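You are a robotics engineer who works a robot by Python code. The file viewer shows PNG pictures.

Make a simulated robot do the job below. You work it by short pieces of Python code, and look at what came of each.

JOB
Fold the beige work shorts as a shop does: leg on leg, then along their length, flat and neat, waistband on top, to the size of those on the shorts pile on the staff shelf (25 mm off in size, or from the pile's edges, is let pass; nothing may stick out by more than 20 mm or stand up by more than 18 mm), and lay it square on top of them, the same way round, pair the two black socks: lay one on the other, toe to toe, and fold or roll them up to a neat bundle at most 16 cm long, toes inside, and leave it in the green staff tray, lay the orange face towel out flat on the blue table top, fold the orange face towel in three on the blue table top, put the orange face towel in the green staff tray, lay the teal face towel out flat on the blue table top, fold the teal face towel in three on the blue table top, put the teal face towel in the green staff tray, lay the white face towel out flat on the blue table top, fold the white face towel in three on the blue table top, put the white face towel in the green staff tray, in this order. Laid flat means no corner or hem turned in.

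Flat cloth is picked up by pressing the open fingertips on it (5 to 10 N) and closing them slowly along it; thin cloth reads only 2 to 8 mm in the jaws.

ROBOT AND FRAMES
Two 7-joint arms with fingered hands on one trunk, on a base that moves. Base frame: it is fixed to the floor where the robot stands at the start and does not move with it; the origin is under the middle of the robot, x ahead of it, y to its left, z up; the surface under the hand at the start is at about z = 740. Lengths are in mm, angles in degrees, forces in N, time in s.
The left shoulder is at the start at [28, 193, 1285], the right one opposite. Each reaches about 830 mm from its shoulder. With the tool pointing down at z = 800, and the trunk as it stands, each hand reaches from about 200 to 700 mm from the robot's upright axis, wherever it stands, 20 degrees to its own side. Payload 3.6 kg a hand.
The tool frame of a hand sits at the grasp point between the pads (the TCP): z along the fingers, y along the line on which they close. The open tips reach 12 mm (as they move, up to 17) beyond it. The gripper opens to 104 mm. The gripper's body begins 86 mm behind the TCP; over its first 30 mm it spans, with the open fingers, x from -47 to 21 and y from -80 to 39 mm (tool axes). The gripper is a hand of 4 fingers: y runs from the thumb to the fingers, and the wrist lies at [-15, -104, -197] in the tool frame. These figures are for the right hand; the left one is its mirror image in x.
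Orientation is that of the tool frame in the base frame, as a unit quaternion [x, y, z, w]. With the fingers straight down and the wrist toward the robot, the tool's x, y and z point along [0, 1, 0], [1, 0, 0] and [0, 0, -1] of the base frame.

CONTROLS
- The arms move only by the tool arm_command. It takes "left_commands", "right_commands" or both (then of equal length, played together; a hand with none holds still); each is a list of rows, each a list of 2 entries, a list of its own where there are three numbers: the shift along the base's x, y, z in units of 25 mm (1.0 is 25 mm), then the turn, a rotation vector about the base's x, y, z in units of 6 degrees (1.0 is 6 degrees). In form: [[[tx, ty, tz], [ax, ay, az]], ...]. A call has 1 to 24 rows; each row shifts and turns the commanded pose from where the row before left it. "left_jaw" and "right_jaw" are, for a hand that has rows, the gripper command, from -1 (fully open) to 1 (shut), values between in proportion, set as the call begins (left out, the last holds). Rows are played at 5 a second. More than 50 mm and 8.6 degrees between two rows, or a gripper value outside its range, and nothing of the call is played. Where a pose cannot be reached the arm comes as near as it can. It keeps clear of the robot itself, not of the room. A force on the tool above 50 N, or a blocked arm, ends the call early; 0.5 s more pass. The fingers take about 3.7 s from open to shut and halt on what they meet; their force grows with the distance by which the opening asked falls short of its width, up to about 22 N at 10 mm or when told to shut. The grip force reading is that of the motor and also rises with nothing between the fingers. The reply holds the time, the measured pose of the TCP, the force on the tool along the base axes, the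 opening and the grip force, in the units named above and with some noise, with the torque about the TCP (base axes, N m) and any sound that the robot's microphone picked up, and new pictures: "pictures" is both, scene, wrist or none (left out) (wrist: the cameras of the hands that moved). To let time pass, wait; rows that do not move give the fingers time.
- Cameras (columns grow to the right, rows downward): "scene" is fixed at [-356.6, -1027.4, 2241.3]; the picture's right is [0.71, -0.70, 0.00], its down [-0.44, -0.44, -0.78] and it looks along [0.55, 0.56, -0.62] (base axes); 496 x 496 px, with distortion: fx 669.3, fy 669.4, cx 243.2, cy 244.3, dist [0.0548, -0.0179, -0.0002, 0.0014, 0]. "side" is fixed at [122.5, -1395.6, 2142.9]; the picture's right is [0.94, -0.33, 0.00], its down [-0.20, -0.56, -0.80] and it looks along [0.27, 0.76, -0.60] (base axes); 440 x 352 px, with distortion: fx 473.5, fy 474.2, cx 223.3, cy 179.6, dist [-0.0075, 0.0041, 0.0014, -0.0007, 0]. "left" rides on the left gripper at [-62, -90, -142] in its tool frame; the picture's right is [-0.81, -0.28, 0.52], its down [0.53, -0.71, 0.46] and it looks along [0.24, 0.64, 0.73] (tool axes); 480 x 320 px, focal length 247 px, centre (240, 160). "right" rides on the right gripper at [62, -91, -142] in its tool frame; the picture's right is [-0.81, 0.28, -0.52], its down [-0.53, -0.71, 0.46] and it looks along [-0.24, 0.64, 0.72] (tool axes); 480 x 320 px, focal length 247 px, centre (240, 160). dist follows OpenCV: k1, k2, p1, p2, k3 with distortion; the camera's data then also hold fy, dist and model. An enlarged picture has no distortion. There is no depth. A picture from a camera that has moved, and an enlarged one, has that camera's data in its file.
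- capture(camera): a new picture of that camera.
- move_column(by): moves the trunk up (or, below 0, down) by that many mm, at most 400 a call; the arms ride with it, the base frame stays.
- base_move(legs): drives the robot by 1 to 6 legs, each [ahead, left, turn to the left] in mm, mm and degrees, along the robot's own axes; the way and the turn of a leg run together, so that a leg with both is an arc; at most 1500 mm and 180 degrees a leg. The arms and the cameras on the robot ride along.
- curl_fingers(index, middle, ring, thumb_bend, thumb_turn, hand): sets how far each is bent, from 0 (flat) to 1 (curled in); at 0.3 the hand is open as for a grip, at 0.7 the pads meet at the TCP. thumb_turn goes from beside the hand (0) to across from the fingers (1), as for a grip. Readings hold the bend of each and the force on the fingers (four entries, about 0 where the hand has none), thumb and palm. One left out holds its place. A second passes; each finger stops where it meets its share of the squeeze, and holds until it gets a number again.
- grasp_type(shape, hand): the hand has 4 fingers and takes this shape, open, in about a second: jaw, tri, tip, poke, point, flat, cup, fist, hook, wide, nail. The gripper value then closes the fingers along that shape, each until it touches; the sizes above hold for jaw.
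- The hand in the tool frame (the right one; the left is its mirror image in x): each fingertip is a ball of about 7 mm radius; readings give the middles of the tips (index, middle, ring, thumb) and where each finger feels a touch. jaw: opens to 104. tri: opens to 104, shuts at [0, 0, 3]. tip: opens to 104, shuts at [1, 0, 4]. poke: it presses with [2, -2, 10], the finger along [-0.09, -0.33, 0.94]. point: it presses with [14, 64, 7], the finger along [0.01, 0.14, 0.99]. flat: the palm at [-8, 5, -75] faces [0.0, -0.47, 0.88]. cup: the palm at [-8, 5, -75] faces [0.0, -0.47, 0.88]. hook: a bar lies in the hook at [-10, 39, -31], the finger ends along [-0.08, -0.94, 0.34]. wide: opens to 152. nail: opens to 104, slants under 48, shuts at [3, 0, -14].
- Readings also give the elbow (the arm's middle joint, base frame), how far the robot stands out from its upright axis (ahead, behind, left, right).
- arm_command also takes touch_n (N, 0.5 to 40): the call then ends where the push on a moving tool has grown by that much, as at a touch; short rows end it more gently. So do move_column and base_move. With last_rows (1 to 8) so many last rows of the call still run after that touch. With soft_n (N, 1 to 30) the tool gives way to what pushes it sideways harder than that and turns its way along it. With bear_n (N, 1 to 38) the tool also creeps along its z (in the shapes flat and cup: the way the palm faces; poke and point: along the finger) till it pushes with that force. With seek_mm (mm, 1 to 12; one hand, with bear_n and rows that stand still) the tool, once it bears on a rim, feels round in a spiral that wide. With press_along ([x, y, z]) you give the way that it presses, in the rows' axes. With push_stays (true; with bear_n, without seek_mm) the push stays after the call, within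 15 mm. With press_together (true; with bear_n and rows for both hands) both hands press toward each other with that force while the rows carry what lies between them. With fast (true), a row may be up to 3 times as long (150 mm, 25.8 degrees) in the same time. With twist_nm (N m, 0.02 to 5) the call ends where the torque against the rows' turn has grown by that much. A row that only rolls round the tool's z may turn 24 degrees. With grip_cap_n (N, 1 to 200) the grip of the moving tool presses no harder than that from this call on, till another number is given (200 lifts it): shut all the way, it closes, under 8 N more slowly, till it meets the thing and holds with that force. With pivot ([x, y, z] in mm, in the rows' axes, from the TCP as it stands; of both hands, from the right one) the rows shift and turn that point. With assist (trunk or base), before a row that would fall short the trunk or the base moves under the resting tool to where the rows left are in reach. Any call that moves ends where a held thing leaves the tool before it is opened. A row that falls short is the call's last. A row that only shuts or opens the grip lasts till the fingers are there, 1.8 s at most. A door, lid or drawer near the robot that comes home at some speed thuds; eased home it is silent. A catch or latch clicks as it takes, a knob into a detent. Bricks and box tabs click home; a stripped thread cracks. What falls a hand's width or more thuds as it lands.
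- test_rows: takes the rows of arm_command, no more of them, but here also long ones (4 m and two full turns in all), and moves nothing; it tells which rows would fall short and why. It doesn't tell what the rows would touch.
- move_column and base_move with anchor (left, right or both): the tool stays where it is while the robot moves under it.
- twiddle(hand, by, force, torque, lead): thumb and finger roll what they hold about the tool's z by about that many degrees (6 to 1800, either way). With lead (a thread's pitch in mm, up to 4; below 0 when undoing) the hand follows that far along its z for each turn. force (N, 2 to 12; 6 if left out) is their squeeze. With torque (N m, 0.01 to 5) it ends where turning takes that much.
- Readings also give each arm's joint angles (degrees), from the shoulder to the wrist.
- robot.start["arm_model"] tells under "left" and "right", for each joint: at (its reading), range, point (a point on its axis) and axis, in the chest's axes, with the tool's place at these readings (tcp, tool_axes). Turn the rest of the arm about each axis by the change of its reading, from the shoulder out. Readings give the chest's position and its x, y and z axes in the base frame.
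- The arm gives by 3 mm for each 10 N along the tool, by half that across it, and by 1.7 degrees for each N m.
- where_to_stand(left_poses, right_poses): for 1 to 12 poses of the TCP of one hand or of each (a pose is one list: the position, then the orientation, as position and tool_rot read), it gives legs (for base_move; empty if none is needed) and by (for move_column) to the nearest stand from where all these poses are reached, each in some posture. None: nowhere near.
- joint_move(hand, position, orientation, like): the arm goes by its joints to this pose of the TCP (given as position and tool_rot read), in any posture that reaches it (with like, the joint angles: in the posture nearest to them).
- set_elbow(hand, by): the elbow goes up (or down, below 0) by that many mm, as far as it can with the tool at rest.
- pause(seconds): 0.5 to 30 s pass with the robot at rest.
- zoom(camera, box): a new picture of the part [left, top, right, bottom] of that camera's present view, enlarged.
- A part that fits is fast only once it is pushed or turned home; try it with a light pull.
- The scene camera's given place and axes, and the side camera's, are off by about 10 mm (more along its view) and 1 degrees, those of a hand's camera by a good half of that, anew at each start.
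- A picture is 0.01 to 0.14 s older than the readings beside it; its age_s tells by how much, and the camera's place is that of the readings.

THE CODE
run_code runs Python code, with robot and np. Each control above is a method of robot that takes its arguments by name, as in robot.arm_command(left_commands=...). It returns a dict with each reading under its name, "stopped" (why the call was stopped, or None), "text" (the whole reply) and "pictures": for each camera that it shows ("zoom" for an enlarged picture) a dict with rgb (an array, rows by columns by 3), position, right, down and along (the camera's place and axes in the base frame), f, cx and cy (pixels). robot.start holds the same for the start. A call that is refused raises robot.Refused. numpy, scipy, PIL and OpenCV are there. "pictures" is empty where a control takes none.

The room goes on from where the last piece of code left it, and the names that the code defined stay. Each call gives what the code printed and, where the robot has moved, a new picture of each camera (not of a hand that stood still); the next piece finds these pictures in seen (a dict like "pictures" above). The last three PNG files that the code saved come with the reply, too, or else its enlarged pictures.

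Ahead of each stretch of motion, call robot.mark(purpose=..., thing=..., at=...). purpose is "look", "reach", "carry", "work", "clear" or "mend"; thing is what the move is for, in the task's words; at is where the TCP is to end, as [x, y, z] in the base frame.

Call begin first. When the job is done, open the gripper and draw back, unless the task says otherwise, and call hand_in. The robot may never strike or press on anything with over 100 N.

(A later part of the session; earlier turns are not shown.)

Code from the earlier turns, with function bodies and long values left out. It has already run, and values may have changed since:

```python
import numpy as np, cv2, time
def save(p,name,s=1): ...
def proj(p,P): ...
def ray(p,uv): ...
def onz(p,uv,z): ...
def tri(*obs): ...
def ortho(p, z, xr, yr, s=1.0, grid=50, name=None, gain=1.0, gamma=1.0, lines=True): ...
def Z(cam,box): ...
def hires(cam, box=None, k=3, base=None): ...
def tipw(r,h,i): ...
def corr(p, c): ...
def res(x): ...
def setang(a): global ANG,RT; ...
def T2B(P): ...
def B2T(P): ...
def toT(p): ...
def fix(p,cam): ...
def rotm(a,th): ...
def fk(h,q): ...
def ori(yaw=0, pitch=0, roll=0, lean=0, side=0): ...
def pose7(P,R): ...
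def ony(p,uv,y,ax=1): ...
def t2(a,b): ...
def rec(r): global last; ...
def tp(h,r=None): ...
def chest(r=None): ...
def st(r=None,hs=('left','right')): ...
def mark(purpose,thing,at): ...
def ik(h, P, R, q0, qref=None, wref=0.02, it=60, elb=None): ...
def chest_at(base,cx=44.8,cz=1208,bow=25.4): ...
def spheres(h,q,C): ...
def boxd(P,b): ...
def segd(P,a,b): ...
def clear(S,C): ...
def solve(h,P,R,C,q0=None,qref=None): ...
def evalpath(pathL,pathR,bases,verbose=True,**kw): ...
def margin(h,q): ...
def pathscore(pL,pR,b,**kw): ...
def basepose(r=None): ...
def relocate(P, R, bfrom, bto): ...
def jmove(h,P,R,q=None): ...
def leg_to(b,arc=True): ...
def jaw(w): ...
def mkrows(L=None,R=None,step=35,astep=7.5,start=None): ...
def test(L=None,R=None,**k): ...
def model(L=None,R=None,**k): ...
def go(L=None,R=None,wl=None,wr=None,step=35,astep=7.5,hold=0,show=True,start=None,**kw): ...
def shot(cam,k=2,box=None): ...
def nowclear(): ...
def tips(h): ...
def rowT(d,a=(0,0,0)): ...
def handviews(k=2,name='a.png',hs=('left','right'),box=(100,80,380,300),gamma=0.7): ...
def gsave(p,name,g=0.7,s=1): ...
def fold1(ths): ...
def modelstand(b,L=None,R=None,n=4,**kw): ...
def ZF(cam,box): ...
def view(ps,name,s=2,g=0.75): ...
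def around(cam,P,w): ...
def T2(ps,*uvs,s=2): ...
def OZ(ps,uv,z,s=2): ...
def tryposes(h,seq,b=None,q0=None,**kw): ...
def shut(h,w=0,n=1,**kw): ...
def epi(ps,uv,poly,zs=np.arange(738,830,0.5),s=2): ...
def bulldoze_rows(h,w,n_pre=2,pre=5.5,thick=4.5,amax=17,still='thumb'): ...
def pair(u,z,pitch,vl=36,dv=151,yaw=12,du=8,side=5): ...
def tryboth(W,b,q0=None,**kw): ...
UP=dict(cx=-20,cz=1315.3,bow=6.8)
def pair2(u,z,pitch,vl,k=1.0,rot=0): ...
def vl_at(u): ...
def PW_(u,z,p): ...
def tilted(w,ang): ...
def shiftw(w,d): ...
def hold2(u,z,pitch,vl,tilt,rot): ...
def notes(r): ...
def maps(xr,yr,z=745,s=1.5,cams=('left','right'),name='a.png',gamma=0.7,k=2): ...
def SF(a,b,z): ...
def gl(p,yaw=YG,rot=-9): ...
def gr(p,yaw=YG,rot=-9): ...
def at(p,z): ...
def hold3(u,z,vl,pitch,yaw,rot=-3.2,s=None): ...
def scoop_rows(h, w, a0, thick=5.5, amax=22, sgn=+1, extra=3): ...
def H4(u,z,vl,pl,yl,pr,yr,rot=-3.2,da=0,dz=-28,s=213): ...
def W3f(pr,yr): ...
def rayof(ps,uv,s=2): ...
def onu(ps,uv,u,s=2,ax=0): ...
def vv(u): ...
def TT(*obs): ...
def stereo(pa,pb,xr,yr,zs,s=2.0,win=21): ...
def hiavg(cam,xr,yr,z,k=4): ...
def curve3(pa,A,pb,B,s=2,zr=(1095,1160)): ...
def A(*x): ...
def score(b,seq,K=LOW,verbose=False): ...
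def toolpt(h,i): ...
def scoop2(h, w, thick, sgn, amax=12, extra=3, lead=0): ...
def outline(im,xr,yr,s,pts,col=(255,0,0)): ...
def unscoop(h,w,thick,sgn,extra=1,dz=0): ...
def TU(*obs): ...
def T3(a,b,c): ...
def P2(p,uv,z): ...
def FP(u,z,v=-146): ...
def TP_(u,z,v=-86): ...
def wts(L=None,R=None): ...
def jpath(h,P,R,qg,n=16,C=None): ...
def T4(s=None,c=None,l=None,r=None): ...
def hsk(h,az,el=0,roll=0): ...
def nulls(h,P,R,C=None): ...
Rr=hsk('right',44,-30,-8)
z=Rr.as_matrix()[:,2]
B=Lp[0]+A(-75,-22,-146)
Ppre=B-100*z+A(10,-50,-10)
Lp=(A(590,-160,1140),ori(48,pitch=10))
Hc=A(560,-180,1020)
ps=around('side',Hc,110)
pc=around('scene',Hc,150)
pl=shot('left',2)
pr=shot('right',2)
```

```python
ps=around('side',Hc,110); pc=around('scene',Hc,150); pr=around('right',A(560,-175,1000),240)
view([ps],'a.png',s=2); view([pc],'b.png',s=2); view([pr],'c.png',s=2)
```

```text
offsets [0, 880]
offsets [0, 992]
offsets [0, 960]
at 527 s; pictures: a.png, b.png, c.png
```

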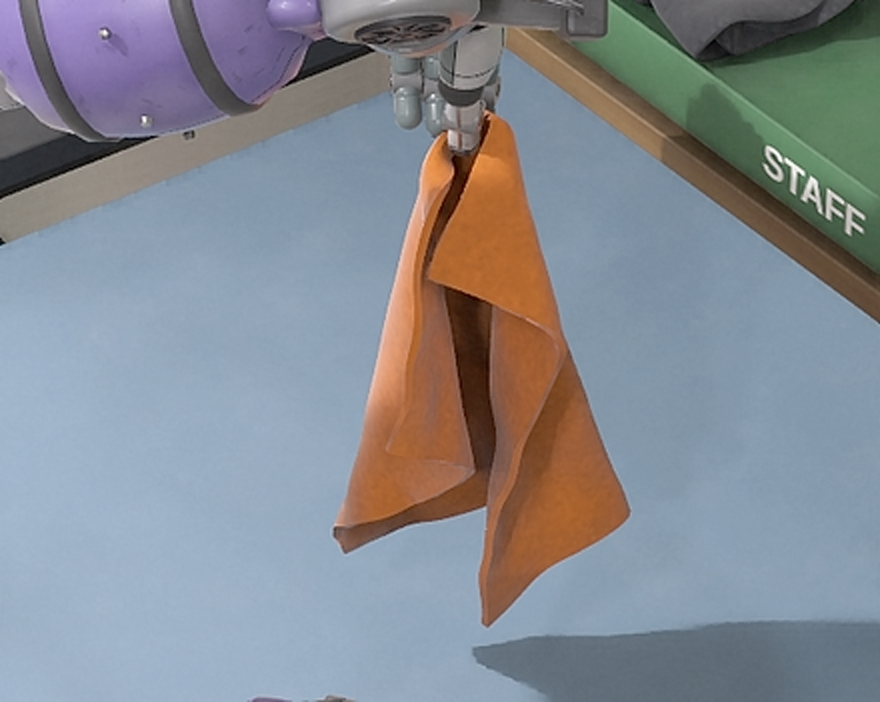

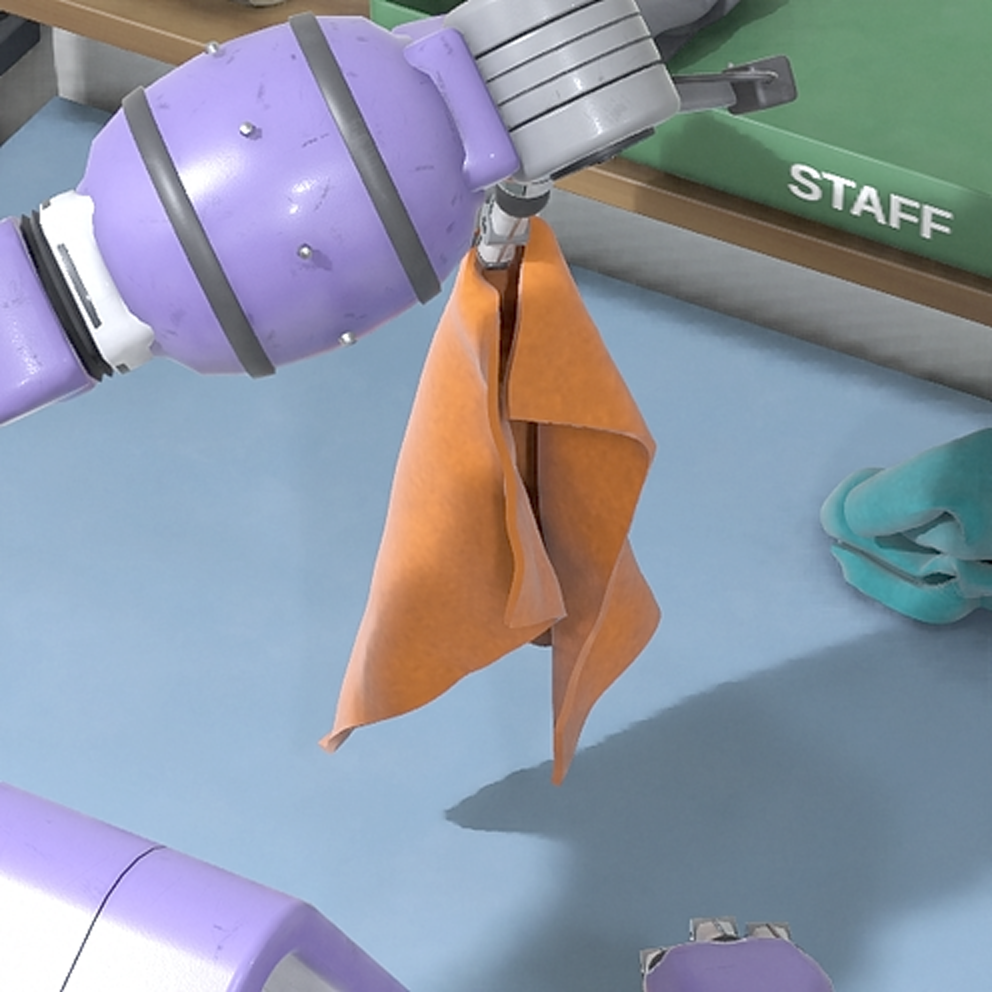

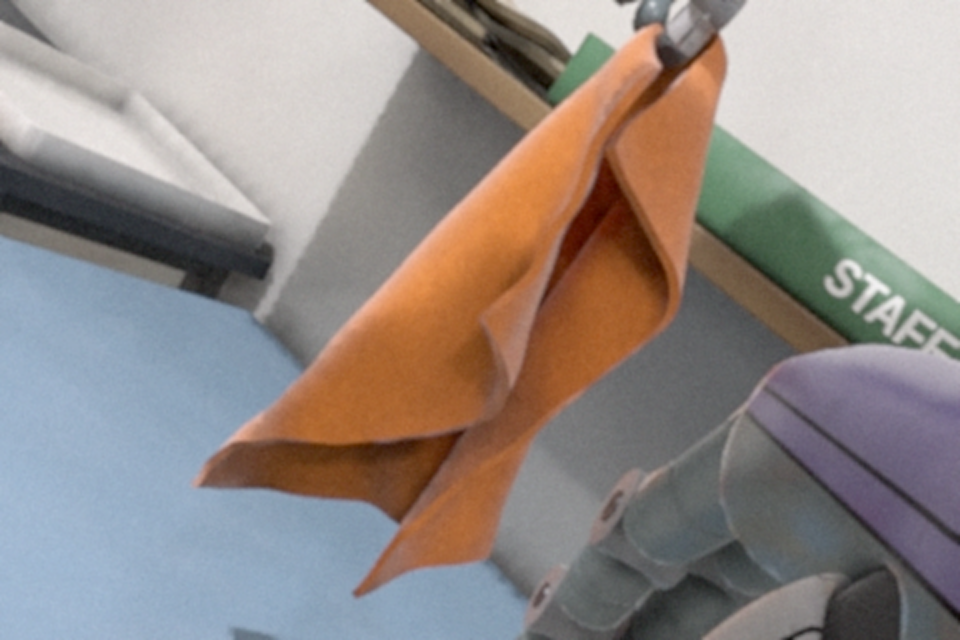

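```python
def T4(s=None,c=None,l=None,r=None):
    o=[]
    for p,uv in ((ps,s),(pc,c),(pl,l),(pr,r)):
        if uv:
            k=2 if p['rgb'].shape[1]<900 else 1
            o.append((p,(uv[0]/k,uv[1]/k)))
    return TU(*o)
cA=T4((426,277),(508,416),None,(607,149)); cB=T4((387,449),(505,625),None,(480,319)); cC=T4((345,553),(328,750),None,(194,485)); cD=T4((487,627),(558,784),None,(356,596))
h1=T4((474,470),(566,616),None,(500,410)); h2=T4((406,398),(518,565),None,(522,283))
for n,v in zip('ABCD12',(cA,cB,cC,cD,h1,h2)): print(n,v)
P=tp('left')[0]; print([round(np.linalg.norm(c[0]-P)) for c in (cA,cB,cC,cD)])
def corner(B,a,b):
    e1=(a-B)/np.linalg.norm(a-B); e2=(b-B)/np.linalg.norm(b-B); d=e1+e2; d/=np.linalg.norm(d); n=np.cross(e1,e2); n/=np.linalg.norm(n)
    print('e1',np.round(e1,2),'e2',np.round(e2,2),'ang',round(np.degrees(np.arccos(e1@e2))),'diag',np.round(d,2),'az',round(np.degrees(np.arctan2(d[1],d[0]))),'el',round(np.degrees(np.arcsin(d[2]))),'n',np.round(n,2)); return e1,e2,d,n
corner(cB[0],h2[0],h1[0]);
```

```text
A (array([ 542.3, -192.8, 1084.3]), array([0.1, 1.9, 1.8]))
B (array([ 503.4, -212.4, 1010.2]), array([0.7, 1.1, 1. ]))
C (array([561.2, -85.7, 829.3]), array([0.1, 0.6, 0.5]))
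D (array([ 570.9, -199.9,  852.9]), array([0.5, 0.4, 0.6]))
1 (array([ 551.2, -215.8,  977.4]), array([1.1, 0.6, 1.3]))
2 (array([ 519.4, -208.4, 1029.2]), array([2.5, 2.5, 1.3]))
[80, 165, 322, 291]
e1 [0.6 0.2 0.8] e2 [ 0.8 -0.1 -0.6] ang 85 diag [1.  0.1 0.1] az 4 el 7 n [-0.1  1.  -0.2]
at 527 s; pictures: none, as the robot has not moved
```

```python
Rr=hsk('right',28,-26,-5); z=Rr.as_matrix()[:,2]; G=A(524,-211,1012)
Ppre=G-75*z; print(Ppre)
nulls('right',G,Rr)
q1=jpath('right',Ppre,Rr,[25,20,-50,110,-35,-65,125])
print(score([-31.5,-204.6,0.5],[(tp('left'),(Ppre,Rr)),(tp('left'),(G,Rr))],UP,True))
```

```text
[ 464.5 -242.6 1044.9]
[29, 7, -46, 94, -41, -66, 135] el [110, -414, 1033] shelf 177 b 80 m 30
[44, 17, -67, 94, 150, 77, -28] el [168, -461, 1079] shelf 177 b 143 m 14
[24, 2, -38, 94, 135, 61, -51] el [89, -388, 1023] shelf 177 b 53 m 25
[19, -6, -29, 94, -50, -53, 121] el [64, -348, 1018] shelf 177 b 17 m 17
[16, -11, -23, 94, 128, 48, -64] el [50, -323, 1019] shelf 177 b -5 m 12
[13, -22, -12, 94, -55, -38, 105] el [31, -271, 1032] shelf 177 b -41 m 1
q0 [ 38.  80. -71. 128. 164.  18. -99.] q1 [ 23.  15. -46. 114. -39. -75. 130.] e 0
(207, 'table', 115, [351, -186, 978]) body 78
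[[344, -395, 1027], [317, -276, 1054], [289, -206, 1026], [326, -183, 983], [406, -209, 989], [445, -282, 1051]]
l e0 [78, -11, -40, 48, -11, -102, 73] ('tray', 7, 155) b104 | r e0 [11, -1, -29, 113, -45, -60, 112] ('table', 7, 297) b-1 | arms 43
l e0 [78, -11, -41, 48, -11, -102, 73] ('tray', 7, 155) b104 | r e0 [22, -2, -33, 93, -48, -57, 125] ('shelf', 7, 250) b36 | arms 59
{'e': 0, 'env': 155, 'body': -1, 'jm': 12, 'arms': 43}
at 527 s; pictures: none, as the robot has not moved
```

```python
mark('reach','orange face towel',G)
try:
    r=jmove('right',Ppre,Rr,[30,20,-55,114,-36,-80,138]); print(notes(r))
except robot.Refused as e: print('refused',e)
st()
ps=around('side',A(520,-200,1020),90); pc=around('scene',A(520,-200,1020),120); pr=shot('right',2)
view([ps],'a.png',s=2); view([pc],'b.png',s=2); view([pr],'c.png',s=1)
```

```text
[]
t 531.3 stopped None | base [ -31.5 -204.5] 0.5 chest [ -47.6 -201.7 1315.2] bow 6.8 [-536.0, 0.0]
  left [ 589.1 -161.2 1140.7] y [0.66, 0.73, 0.17] z [0.12, 0.12, -0.98] F [-0.1  0.3 -0.3] w 0.0 gf 21.9 ff [0.0, 0.1, 0.0, 0.0, 0.0, 0.0] 
     el [ 271.   -71.3 1245. ] q [80.6, -7.6, -50.4, 50.1, 0.1, -103.9, 78.3]
  right [ 464.1 -242.8 1044.6] y [0.5, -0.86, 0.08] z [0.79, 0.42, -0.44] F [1.5 0.9 1.2] w 51.7 gf 0.0 ff [0.1, 0.1, 0.0, 0.1, 0.1, 0.1] 
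     el [ 136.9 -503.  1069. ] q [38.1, 25.4, -64.4, 113.9, -31.3, -85.8, 145.4]
offsets [0, 880]
offsets [0, 992]
offsets [0, 960]
at 532 s; pictures: scene, right, side, a.png, b.png, c.png
```

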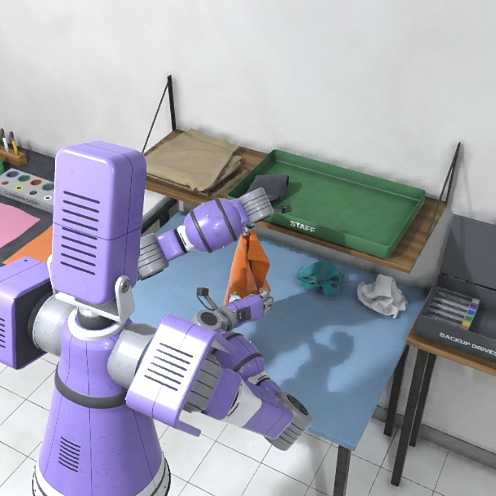

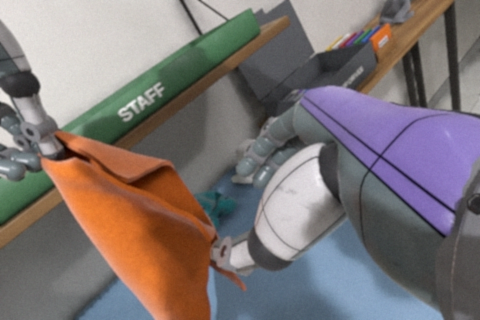

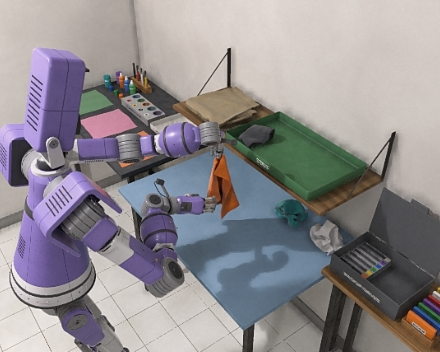

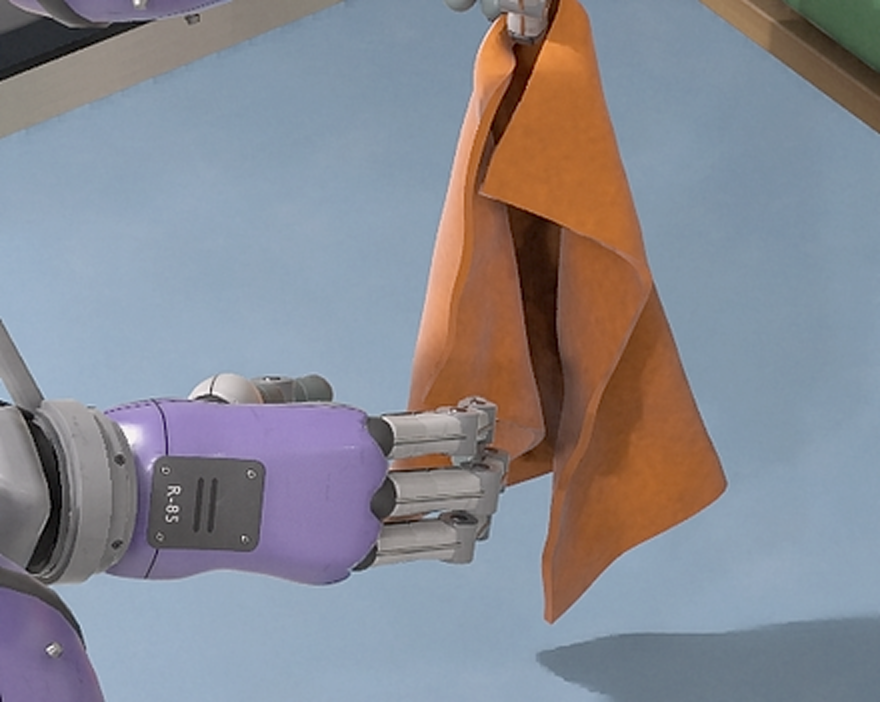

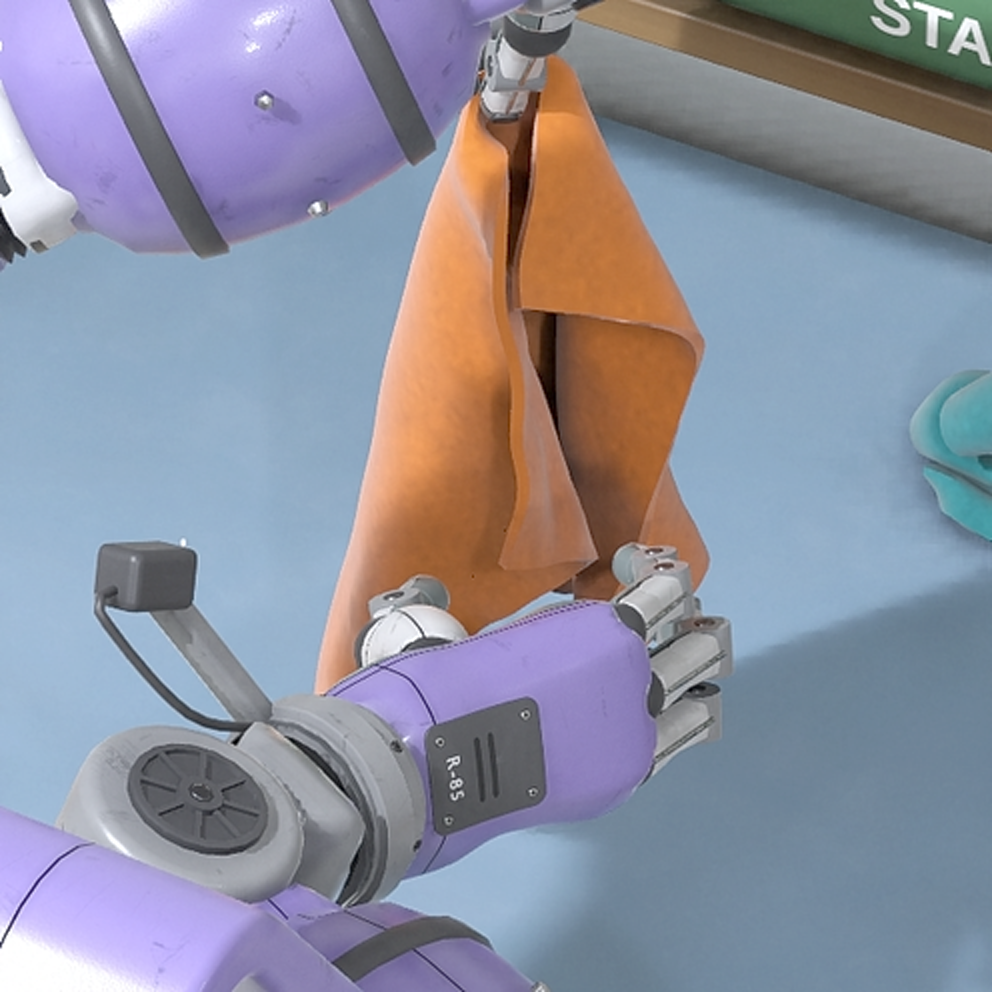

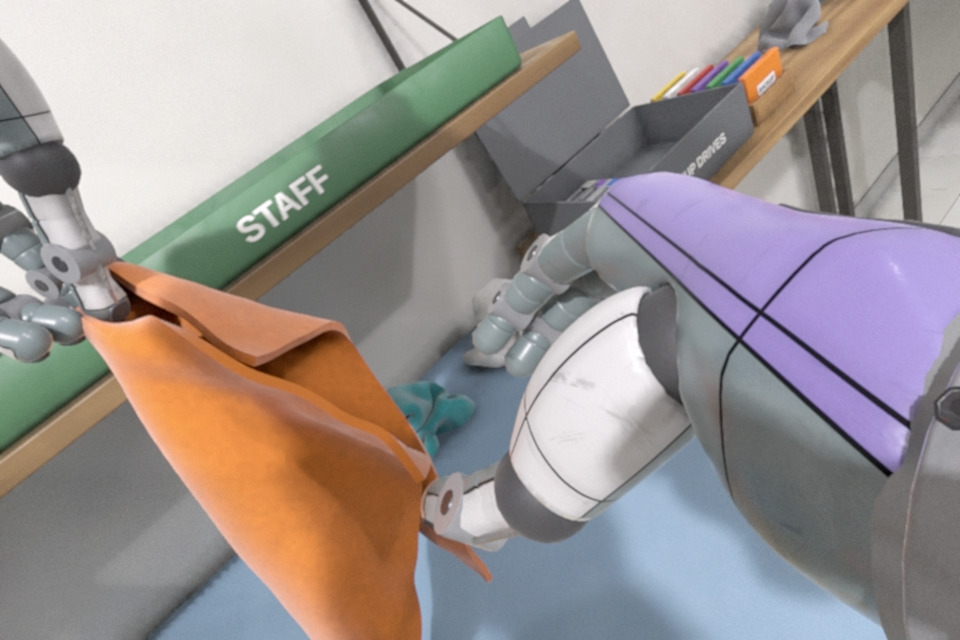

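```python
cB=T4(None,(499,566),None,(425,492)); print(cB, np.round(proj(pr,A(503,-212,1010))), np.round(proj(pc,A(503,-212,1010))*2))
go(R=[(G,Rr)],wr=40,step=14,hold=1)
ps=around('side',A(520,-200,1020),74); pc=around('scene',A(520,-200,1020),84); pr=shot('right',2)
view([ps],'a.png',s=2); view([pc],'b.png',s=2); view([pr],'c.png',s=1)
```

```text
(array([ 504. , -206.8, 1006.7]), array([0.1, 0.1])) [431. 480.] [511. 565.]
t 533.1 stopped None | base [ -31.5 -204.5] 0.5 chest [ -47.5 -201.5 1315.3] bow 6.8 [-536.0, 0.0]
  right [ 524.1 -210.1 1012.5] y [0.5, -0.86, 0.07] z [0.79, 0.42, -0.44] F [1.4 1.1 1.3] w 39.3 gf 0.1 ff [0.1, 0.0, 0.0, 0.1, 0.0, 0.0] 
     el [ 161.7 -456.2 1071. ] q [42.4, 16.5, -64.4, 94.3, -31.3, -76.5, 149.4]
offsets [0, 880]
offsets [0, 992]
offsets [0, 960]
at 533 s; pictures: scene, right, side, a.png, b.png, c.png
```

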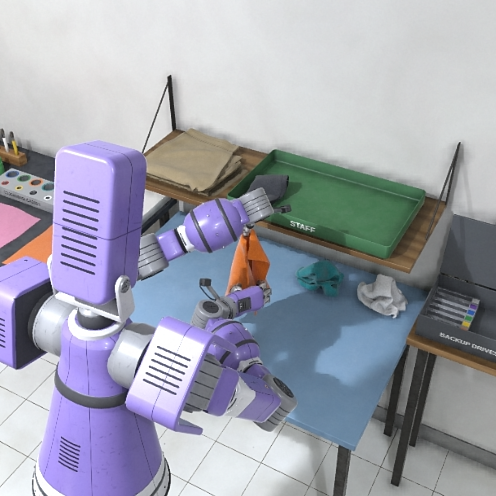

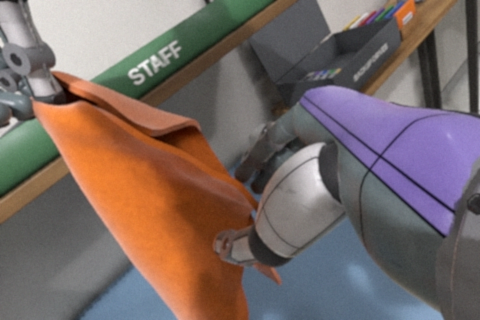

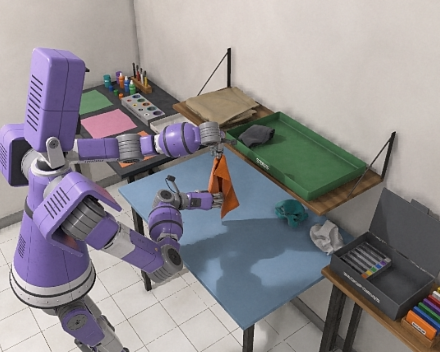

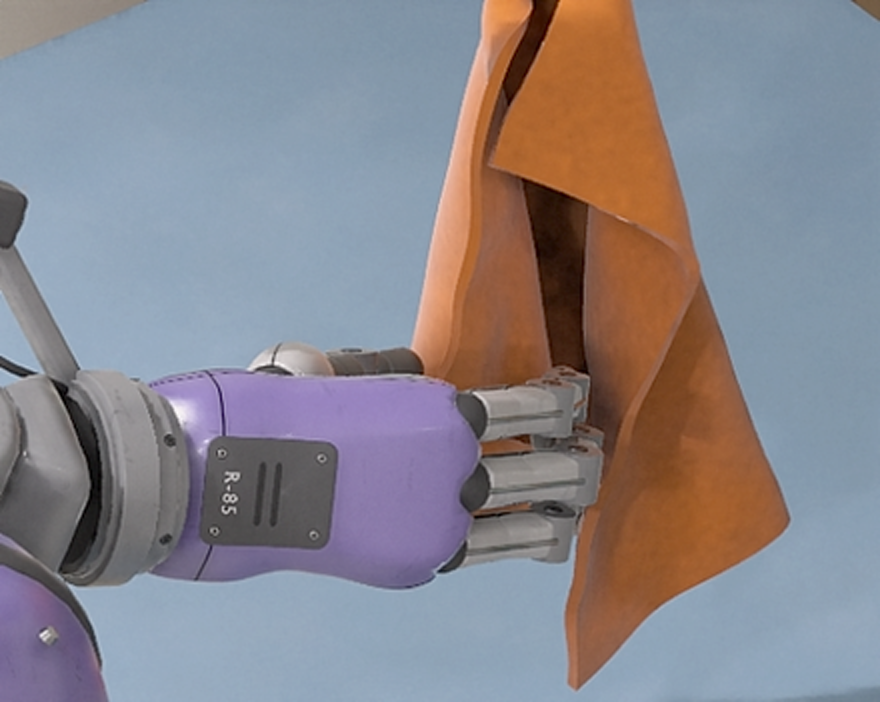

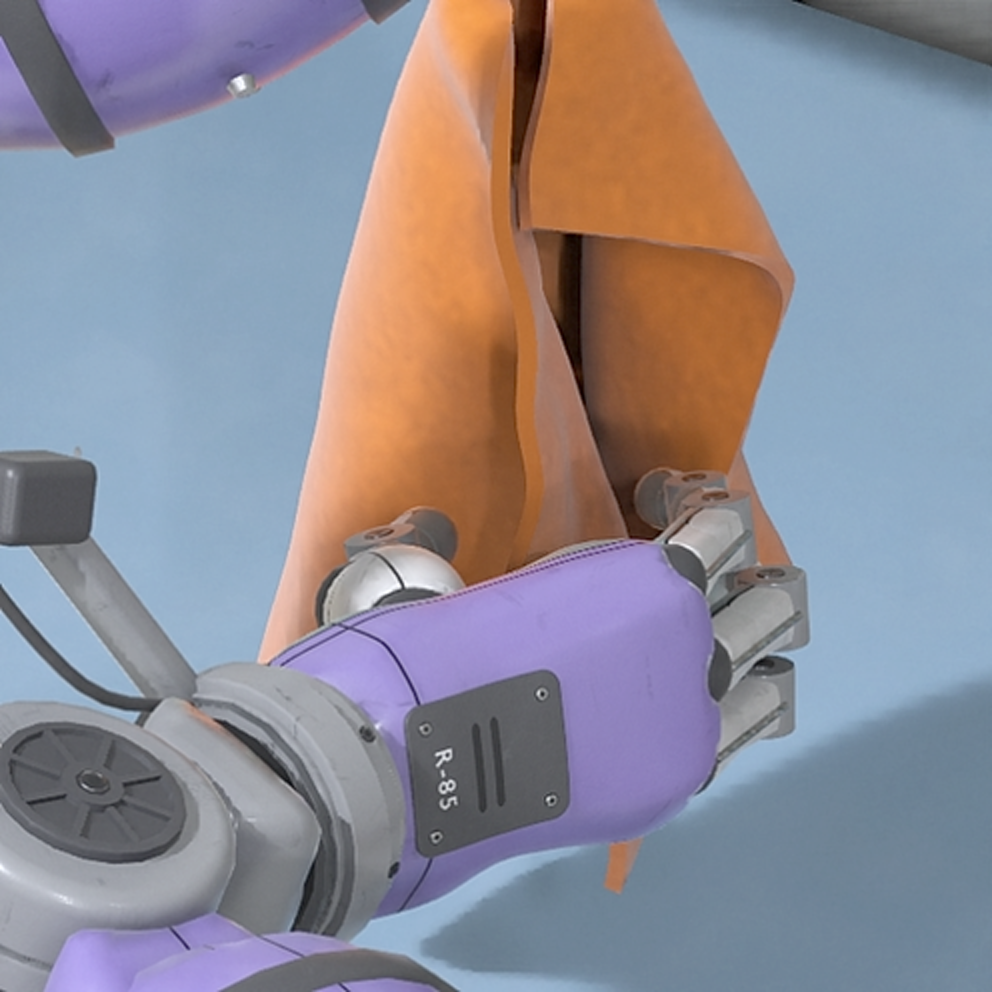

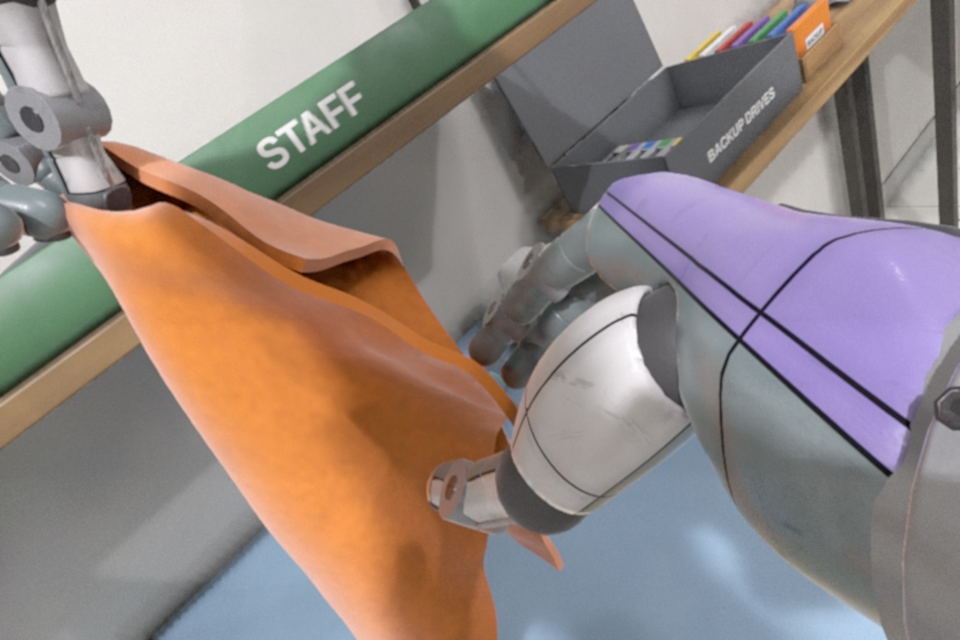

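```python
go(R=[(G+A(-1,1,-1),Rr)],wr=0,step=2,hold=8)
p,R=tp('right')
mark('work','orange face towel',A(540,-290,1130))
go(R=[(p+A(-5,-35,25),Rr)],step=12,hold=1,show=False)
ps=around('side',A(540,-220,1060),90); pc=around('scene',A(540,-220,1060),110); pr=shot('right',2)
view([ps],'a.png',s=2); view([pc],'b.png',s=2); view([pr],'c.png',s=1)
```

```text
t 535.4 stopped None | base [ -31.5 -204.5] 0.5 chest [ -47.6 -201.7 1315.3] bow 6.8 [-536.0, 0.0]
  right [ 523.2 -210.8 1011.4] y [0.5, -0.86, 0.07] z [0.79, 0.42, -0.44] F [1.4 1.  1.5] w 0.0 gf 21.8 ff [0.0, 0.0, 0.0, 0.1, 0.0, 0.0] 
     el [ 161.4 -457.2 1070. ] q [42.2, 16.6, -64.4, 94.4, -31.4, -76.4, 149.5]
offsets [0, 880]
offsets [0, 992]
offsets [0, 960]
at 539 s; pictures: scene, right, side, a.png, b.png, c.png
```

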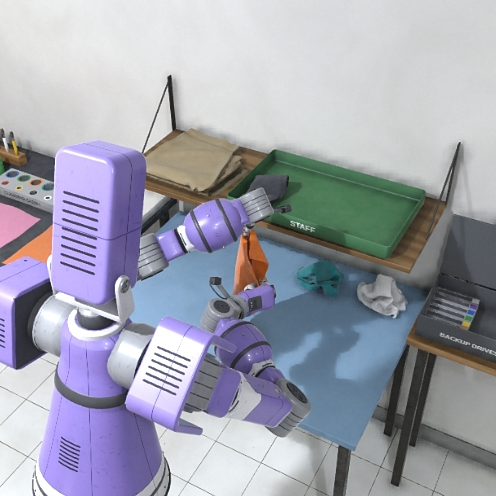

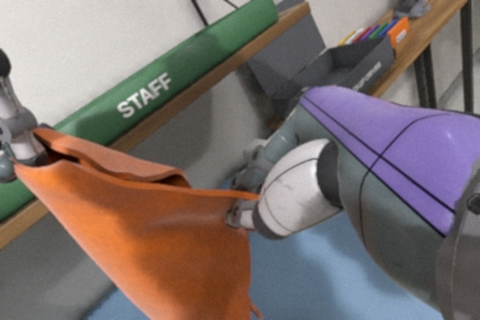

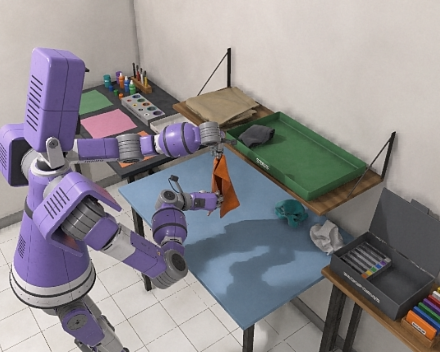

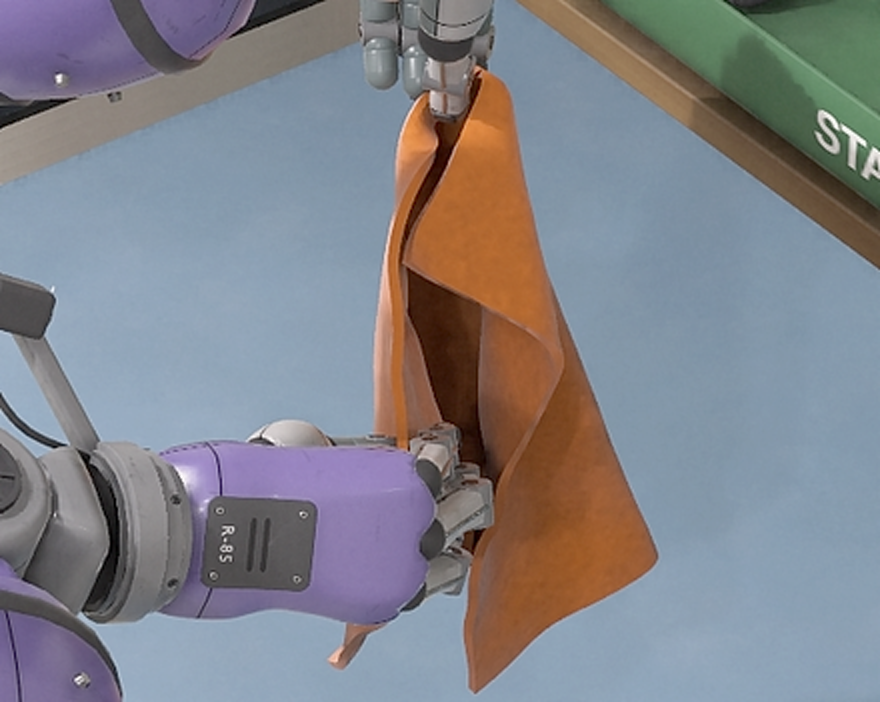

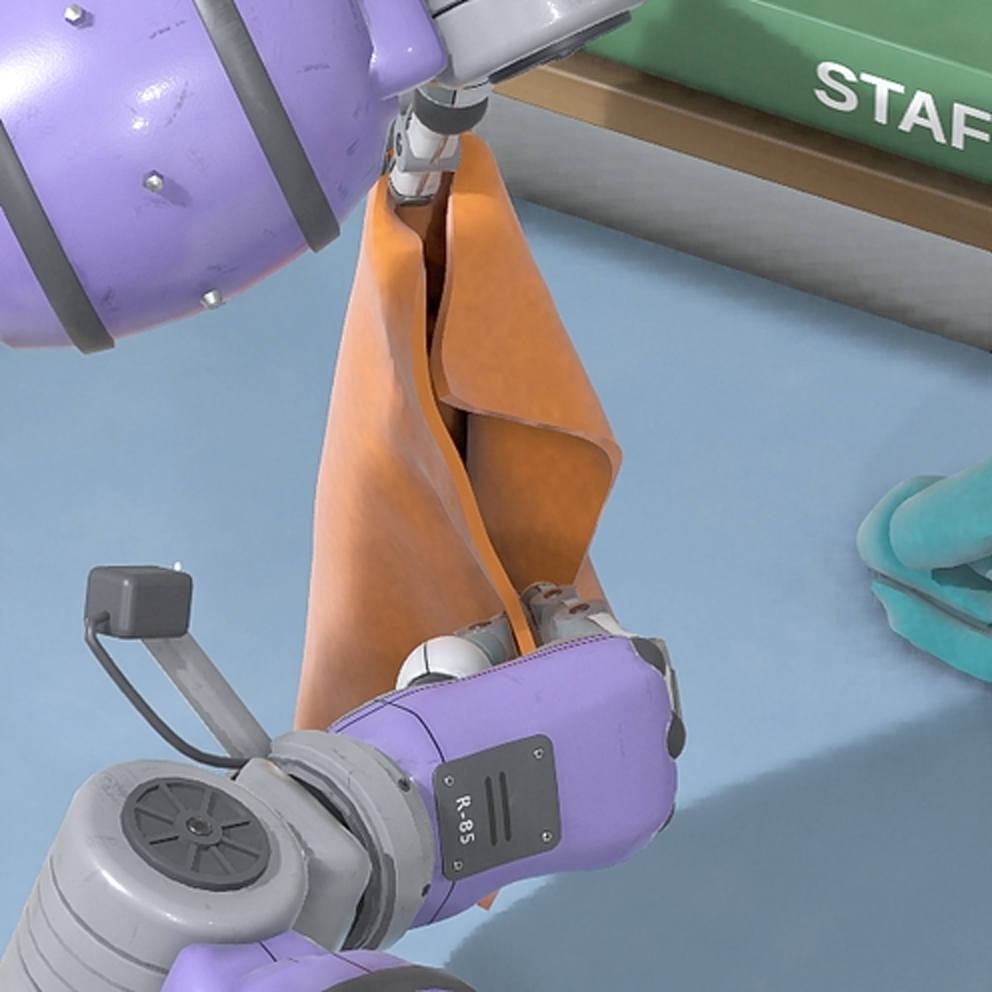

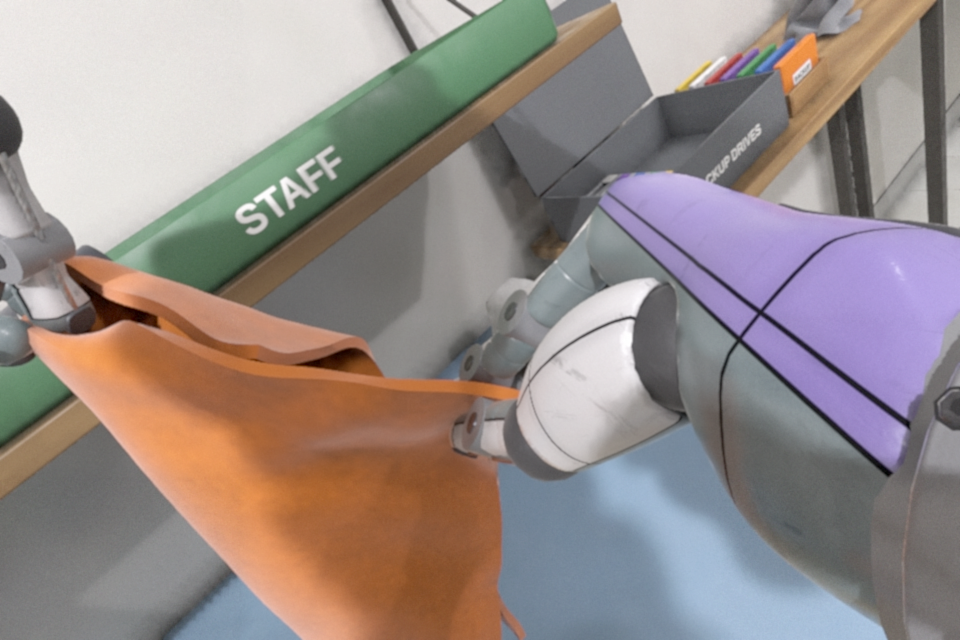

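```python
WL=[(A(575,-90,1135),ori(25,pitch=14)),(A(520,-10,1060),ori(5,pitch=20,side=-25)),(A(440,-60,965),hsk('left',-42,-28,5))]
WR=[(A(530,-275,1050),hsk('right',40,-35,-8)),(A(555,-270,1100),ori(-20,pitch=15,side=30)),(A(570,-235,1150),ori(0,pitch=15,side=10))]
model(L=WL,R=WR,step=22,astep=6)
print(score([-31.5,-204.6,0.5],list(zip(WL,WR)),UP,True))
print(test(L=WL,R=WR)['text'][:300])
```

```text
model left env (95, 'tray', 9, 0) body 34 err 0 jm 11 q [-1.0, 15.0, -12.0, 113.0, -12.0, -33.0, 95.0]
model right env (103, 'tray', 9, 14) body 157 err 0 jm 29 q [83.0, 28.0, -72.0, 92.0, 35.0, -70.0, 69.0]
l e0 [64, 10, -40, 84, -1, -97, 54] ('tray', 7, 175) b156 | r e0 [24, 7, -21, 106, -15, -58, 89] ('shelf', 7, 232) b69 | arms 82
l e0 [38, 43, -30, 106, 29, -55, 56] ('shelf', 7, 219) b176 | r e0 [52, 16, -31, 95, 15, -83, 67] ('tray', 7, 181) b170 | arms 174
l e0 [-2, 7, -6, 112, -3, -32, 78] ('table', 7, 222) b6 | r e0 [63, 14, -40, 91, 18, -81, 47] ('tray', 7, 186) b163 | arms 222
{'e': 0, 'env': 175, 'body': 6, 'jm': 18, 'arms': 82}
test 14 every row is in reach
left fingertips at the last pose, as now bent (base frame): [[446.0, 71.0, 970.0], [436.0, 72.0, 952.0], [428.0, 78.0, 941.0], [437.0, 61.0, 963.0]]
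right fingertips at the last pose, as now bent (base frame): [[615.0, -50.0, 1148.0], [620.0, -64.0, 1145.0], [623.0, -85.0, 1145.0], [608.0, -60.0, 1145.0]]
every row is in reach
left fingertips at the last pose, as now bent (base frame): [[446.0, 71.0, 970.0], [436.0, 72.0, 952.0], [428.0, 78.0, 941.0], [437.0, 61.0, 963.0]]
right fingertips at the last pose, as now bent (base frame): [[615.0, -50.0, 1148.0], [620.0, -64.0, 1145.0], [623.0, -85.0, 1145
at 539 s; pictures: scene, side
```

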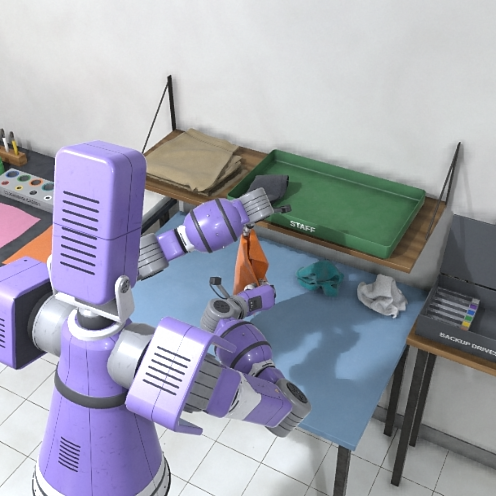

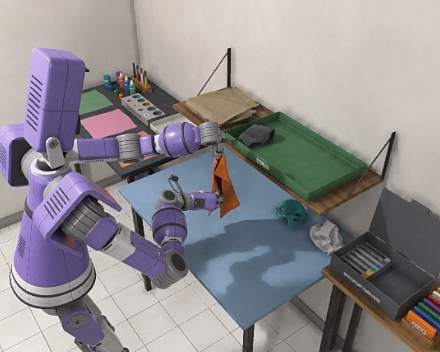

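```python
mark('work','orange face towel',WR[-1][0])
p,R=tp('left')
go(L=[(p+A(-4,0,-25),R)],wl=42,step=6,hold=1,show=False)
WL[-1]=(A(450,-50,975),hsk('left',-42,-28,5))
go(L=WL,R=WR,step=22,astep=6,hold=5)
Hc=A(560,-210,960)
ps=around('side',Hc,140); pc=around('scene',Hc,190); pl=shot('left',2); pr=shot('right',2)
view([ps],'a.png',s=2); view([pc],'b.png',s=2); view([pl,pr],'c.png',s=1)
```

```text
t 545.6 stopped None | base [ -31.5 -204.5] 0.5 chest [ -48.2 -201.5 1315.7] bow 6.6 [-536.0, 0.0]
  left [450.  -50.2 974.6] y [0.7, 0.71, 0.07] z [0.65, -0.59, -0.47] F [1.8 1.1 1.2] w 41.4 gf 0.0 ff [0.0, 0.0, 0.1, 0.0, 0.1, 0.0] 
     el [ -10.7  136.1 1036. ] q [5.1, 29.8, -23.8, 112.7, -19.0, -38.6, 117.4]
  right [ 569.6 -235.1 1150.1] y [0.97, -0.05, 0.26] z [0.26, 0.17, -0.95] F [0.6 0.2 0.2] w 0.0 gf 22.0 ff [0.1, 0.1, 0.1, 0.1, 0.0, 0.0] 
     el [ 256.3 -512.3 1256. ] q [83.4, 27.6, -72.2, 91.7, 35.4, -70.3, 69.6]
offsets [0, 880]
offsets [0, 992]
offsets [0, 960, 1920]
at 548 s; pictures: scene, right, left, side, a.png, b.png, c.png
```

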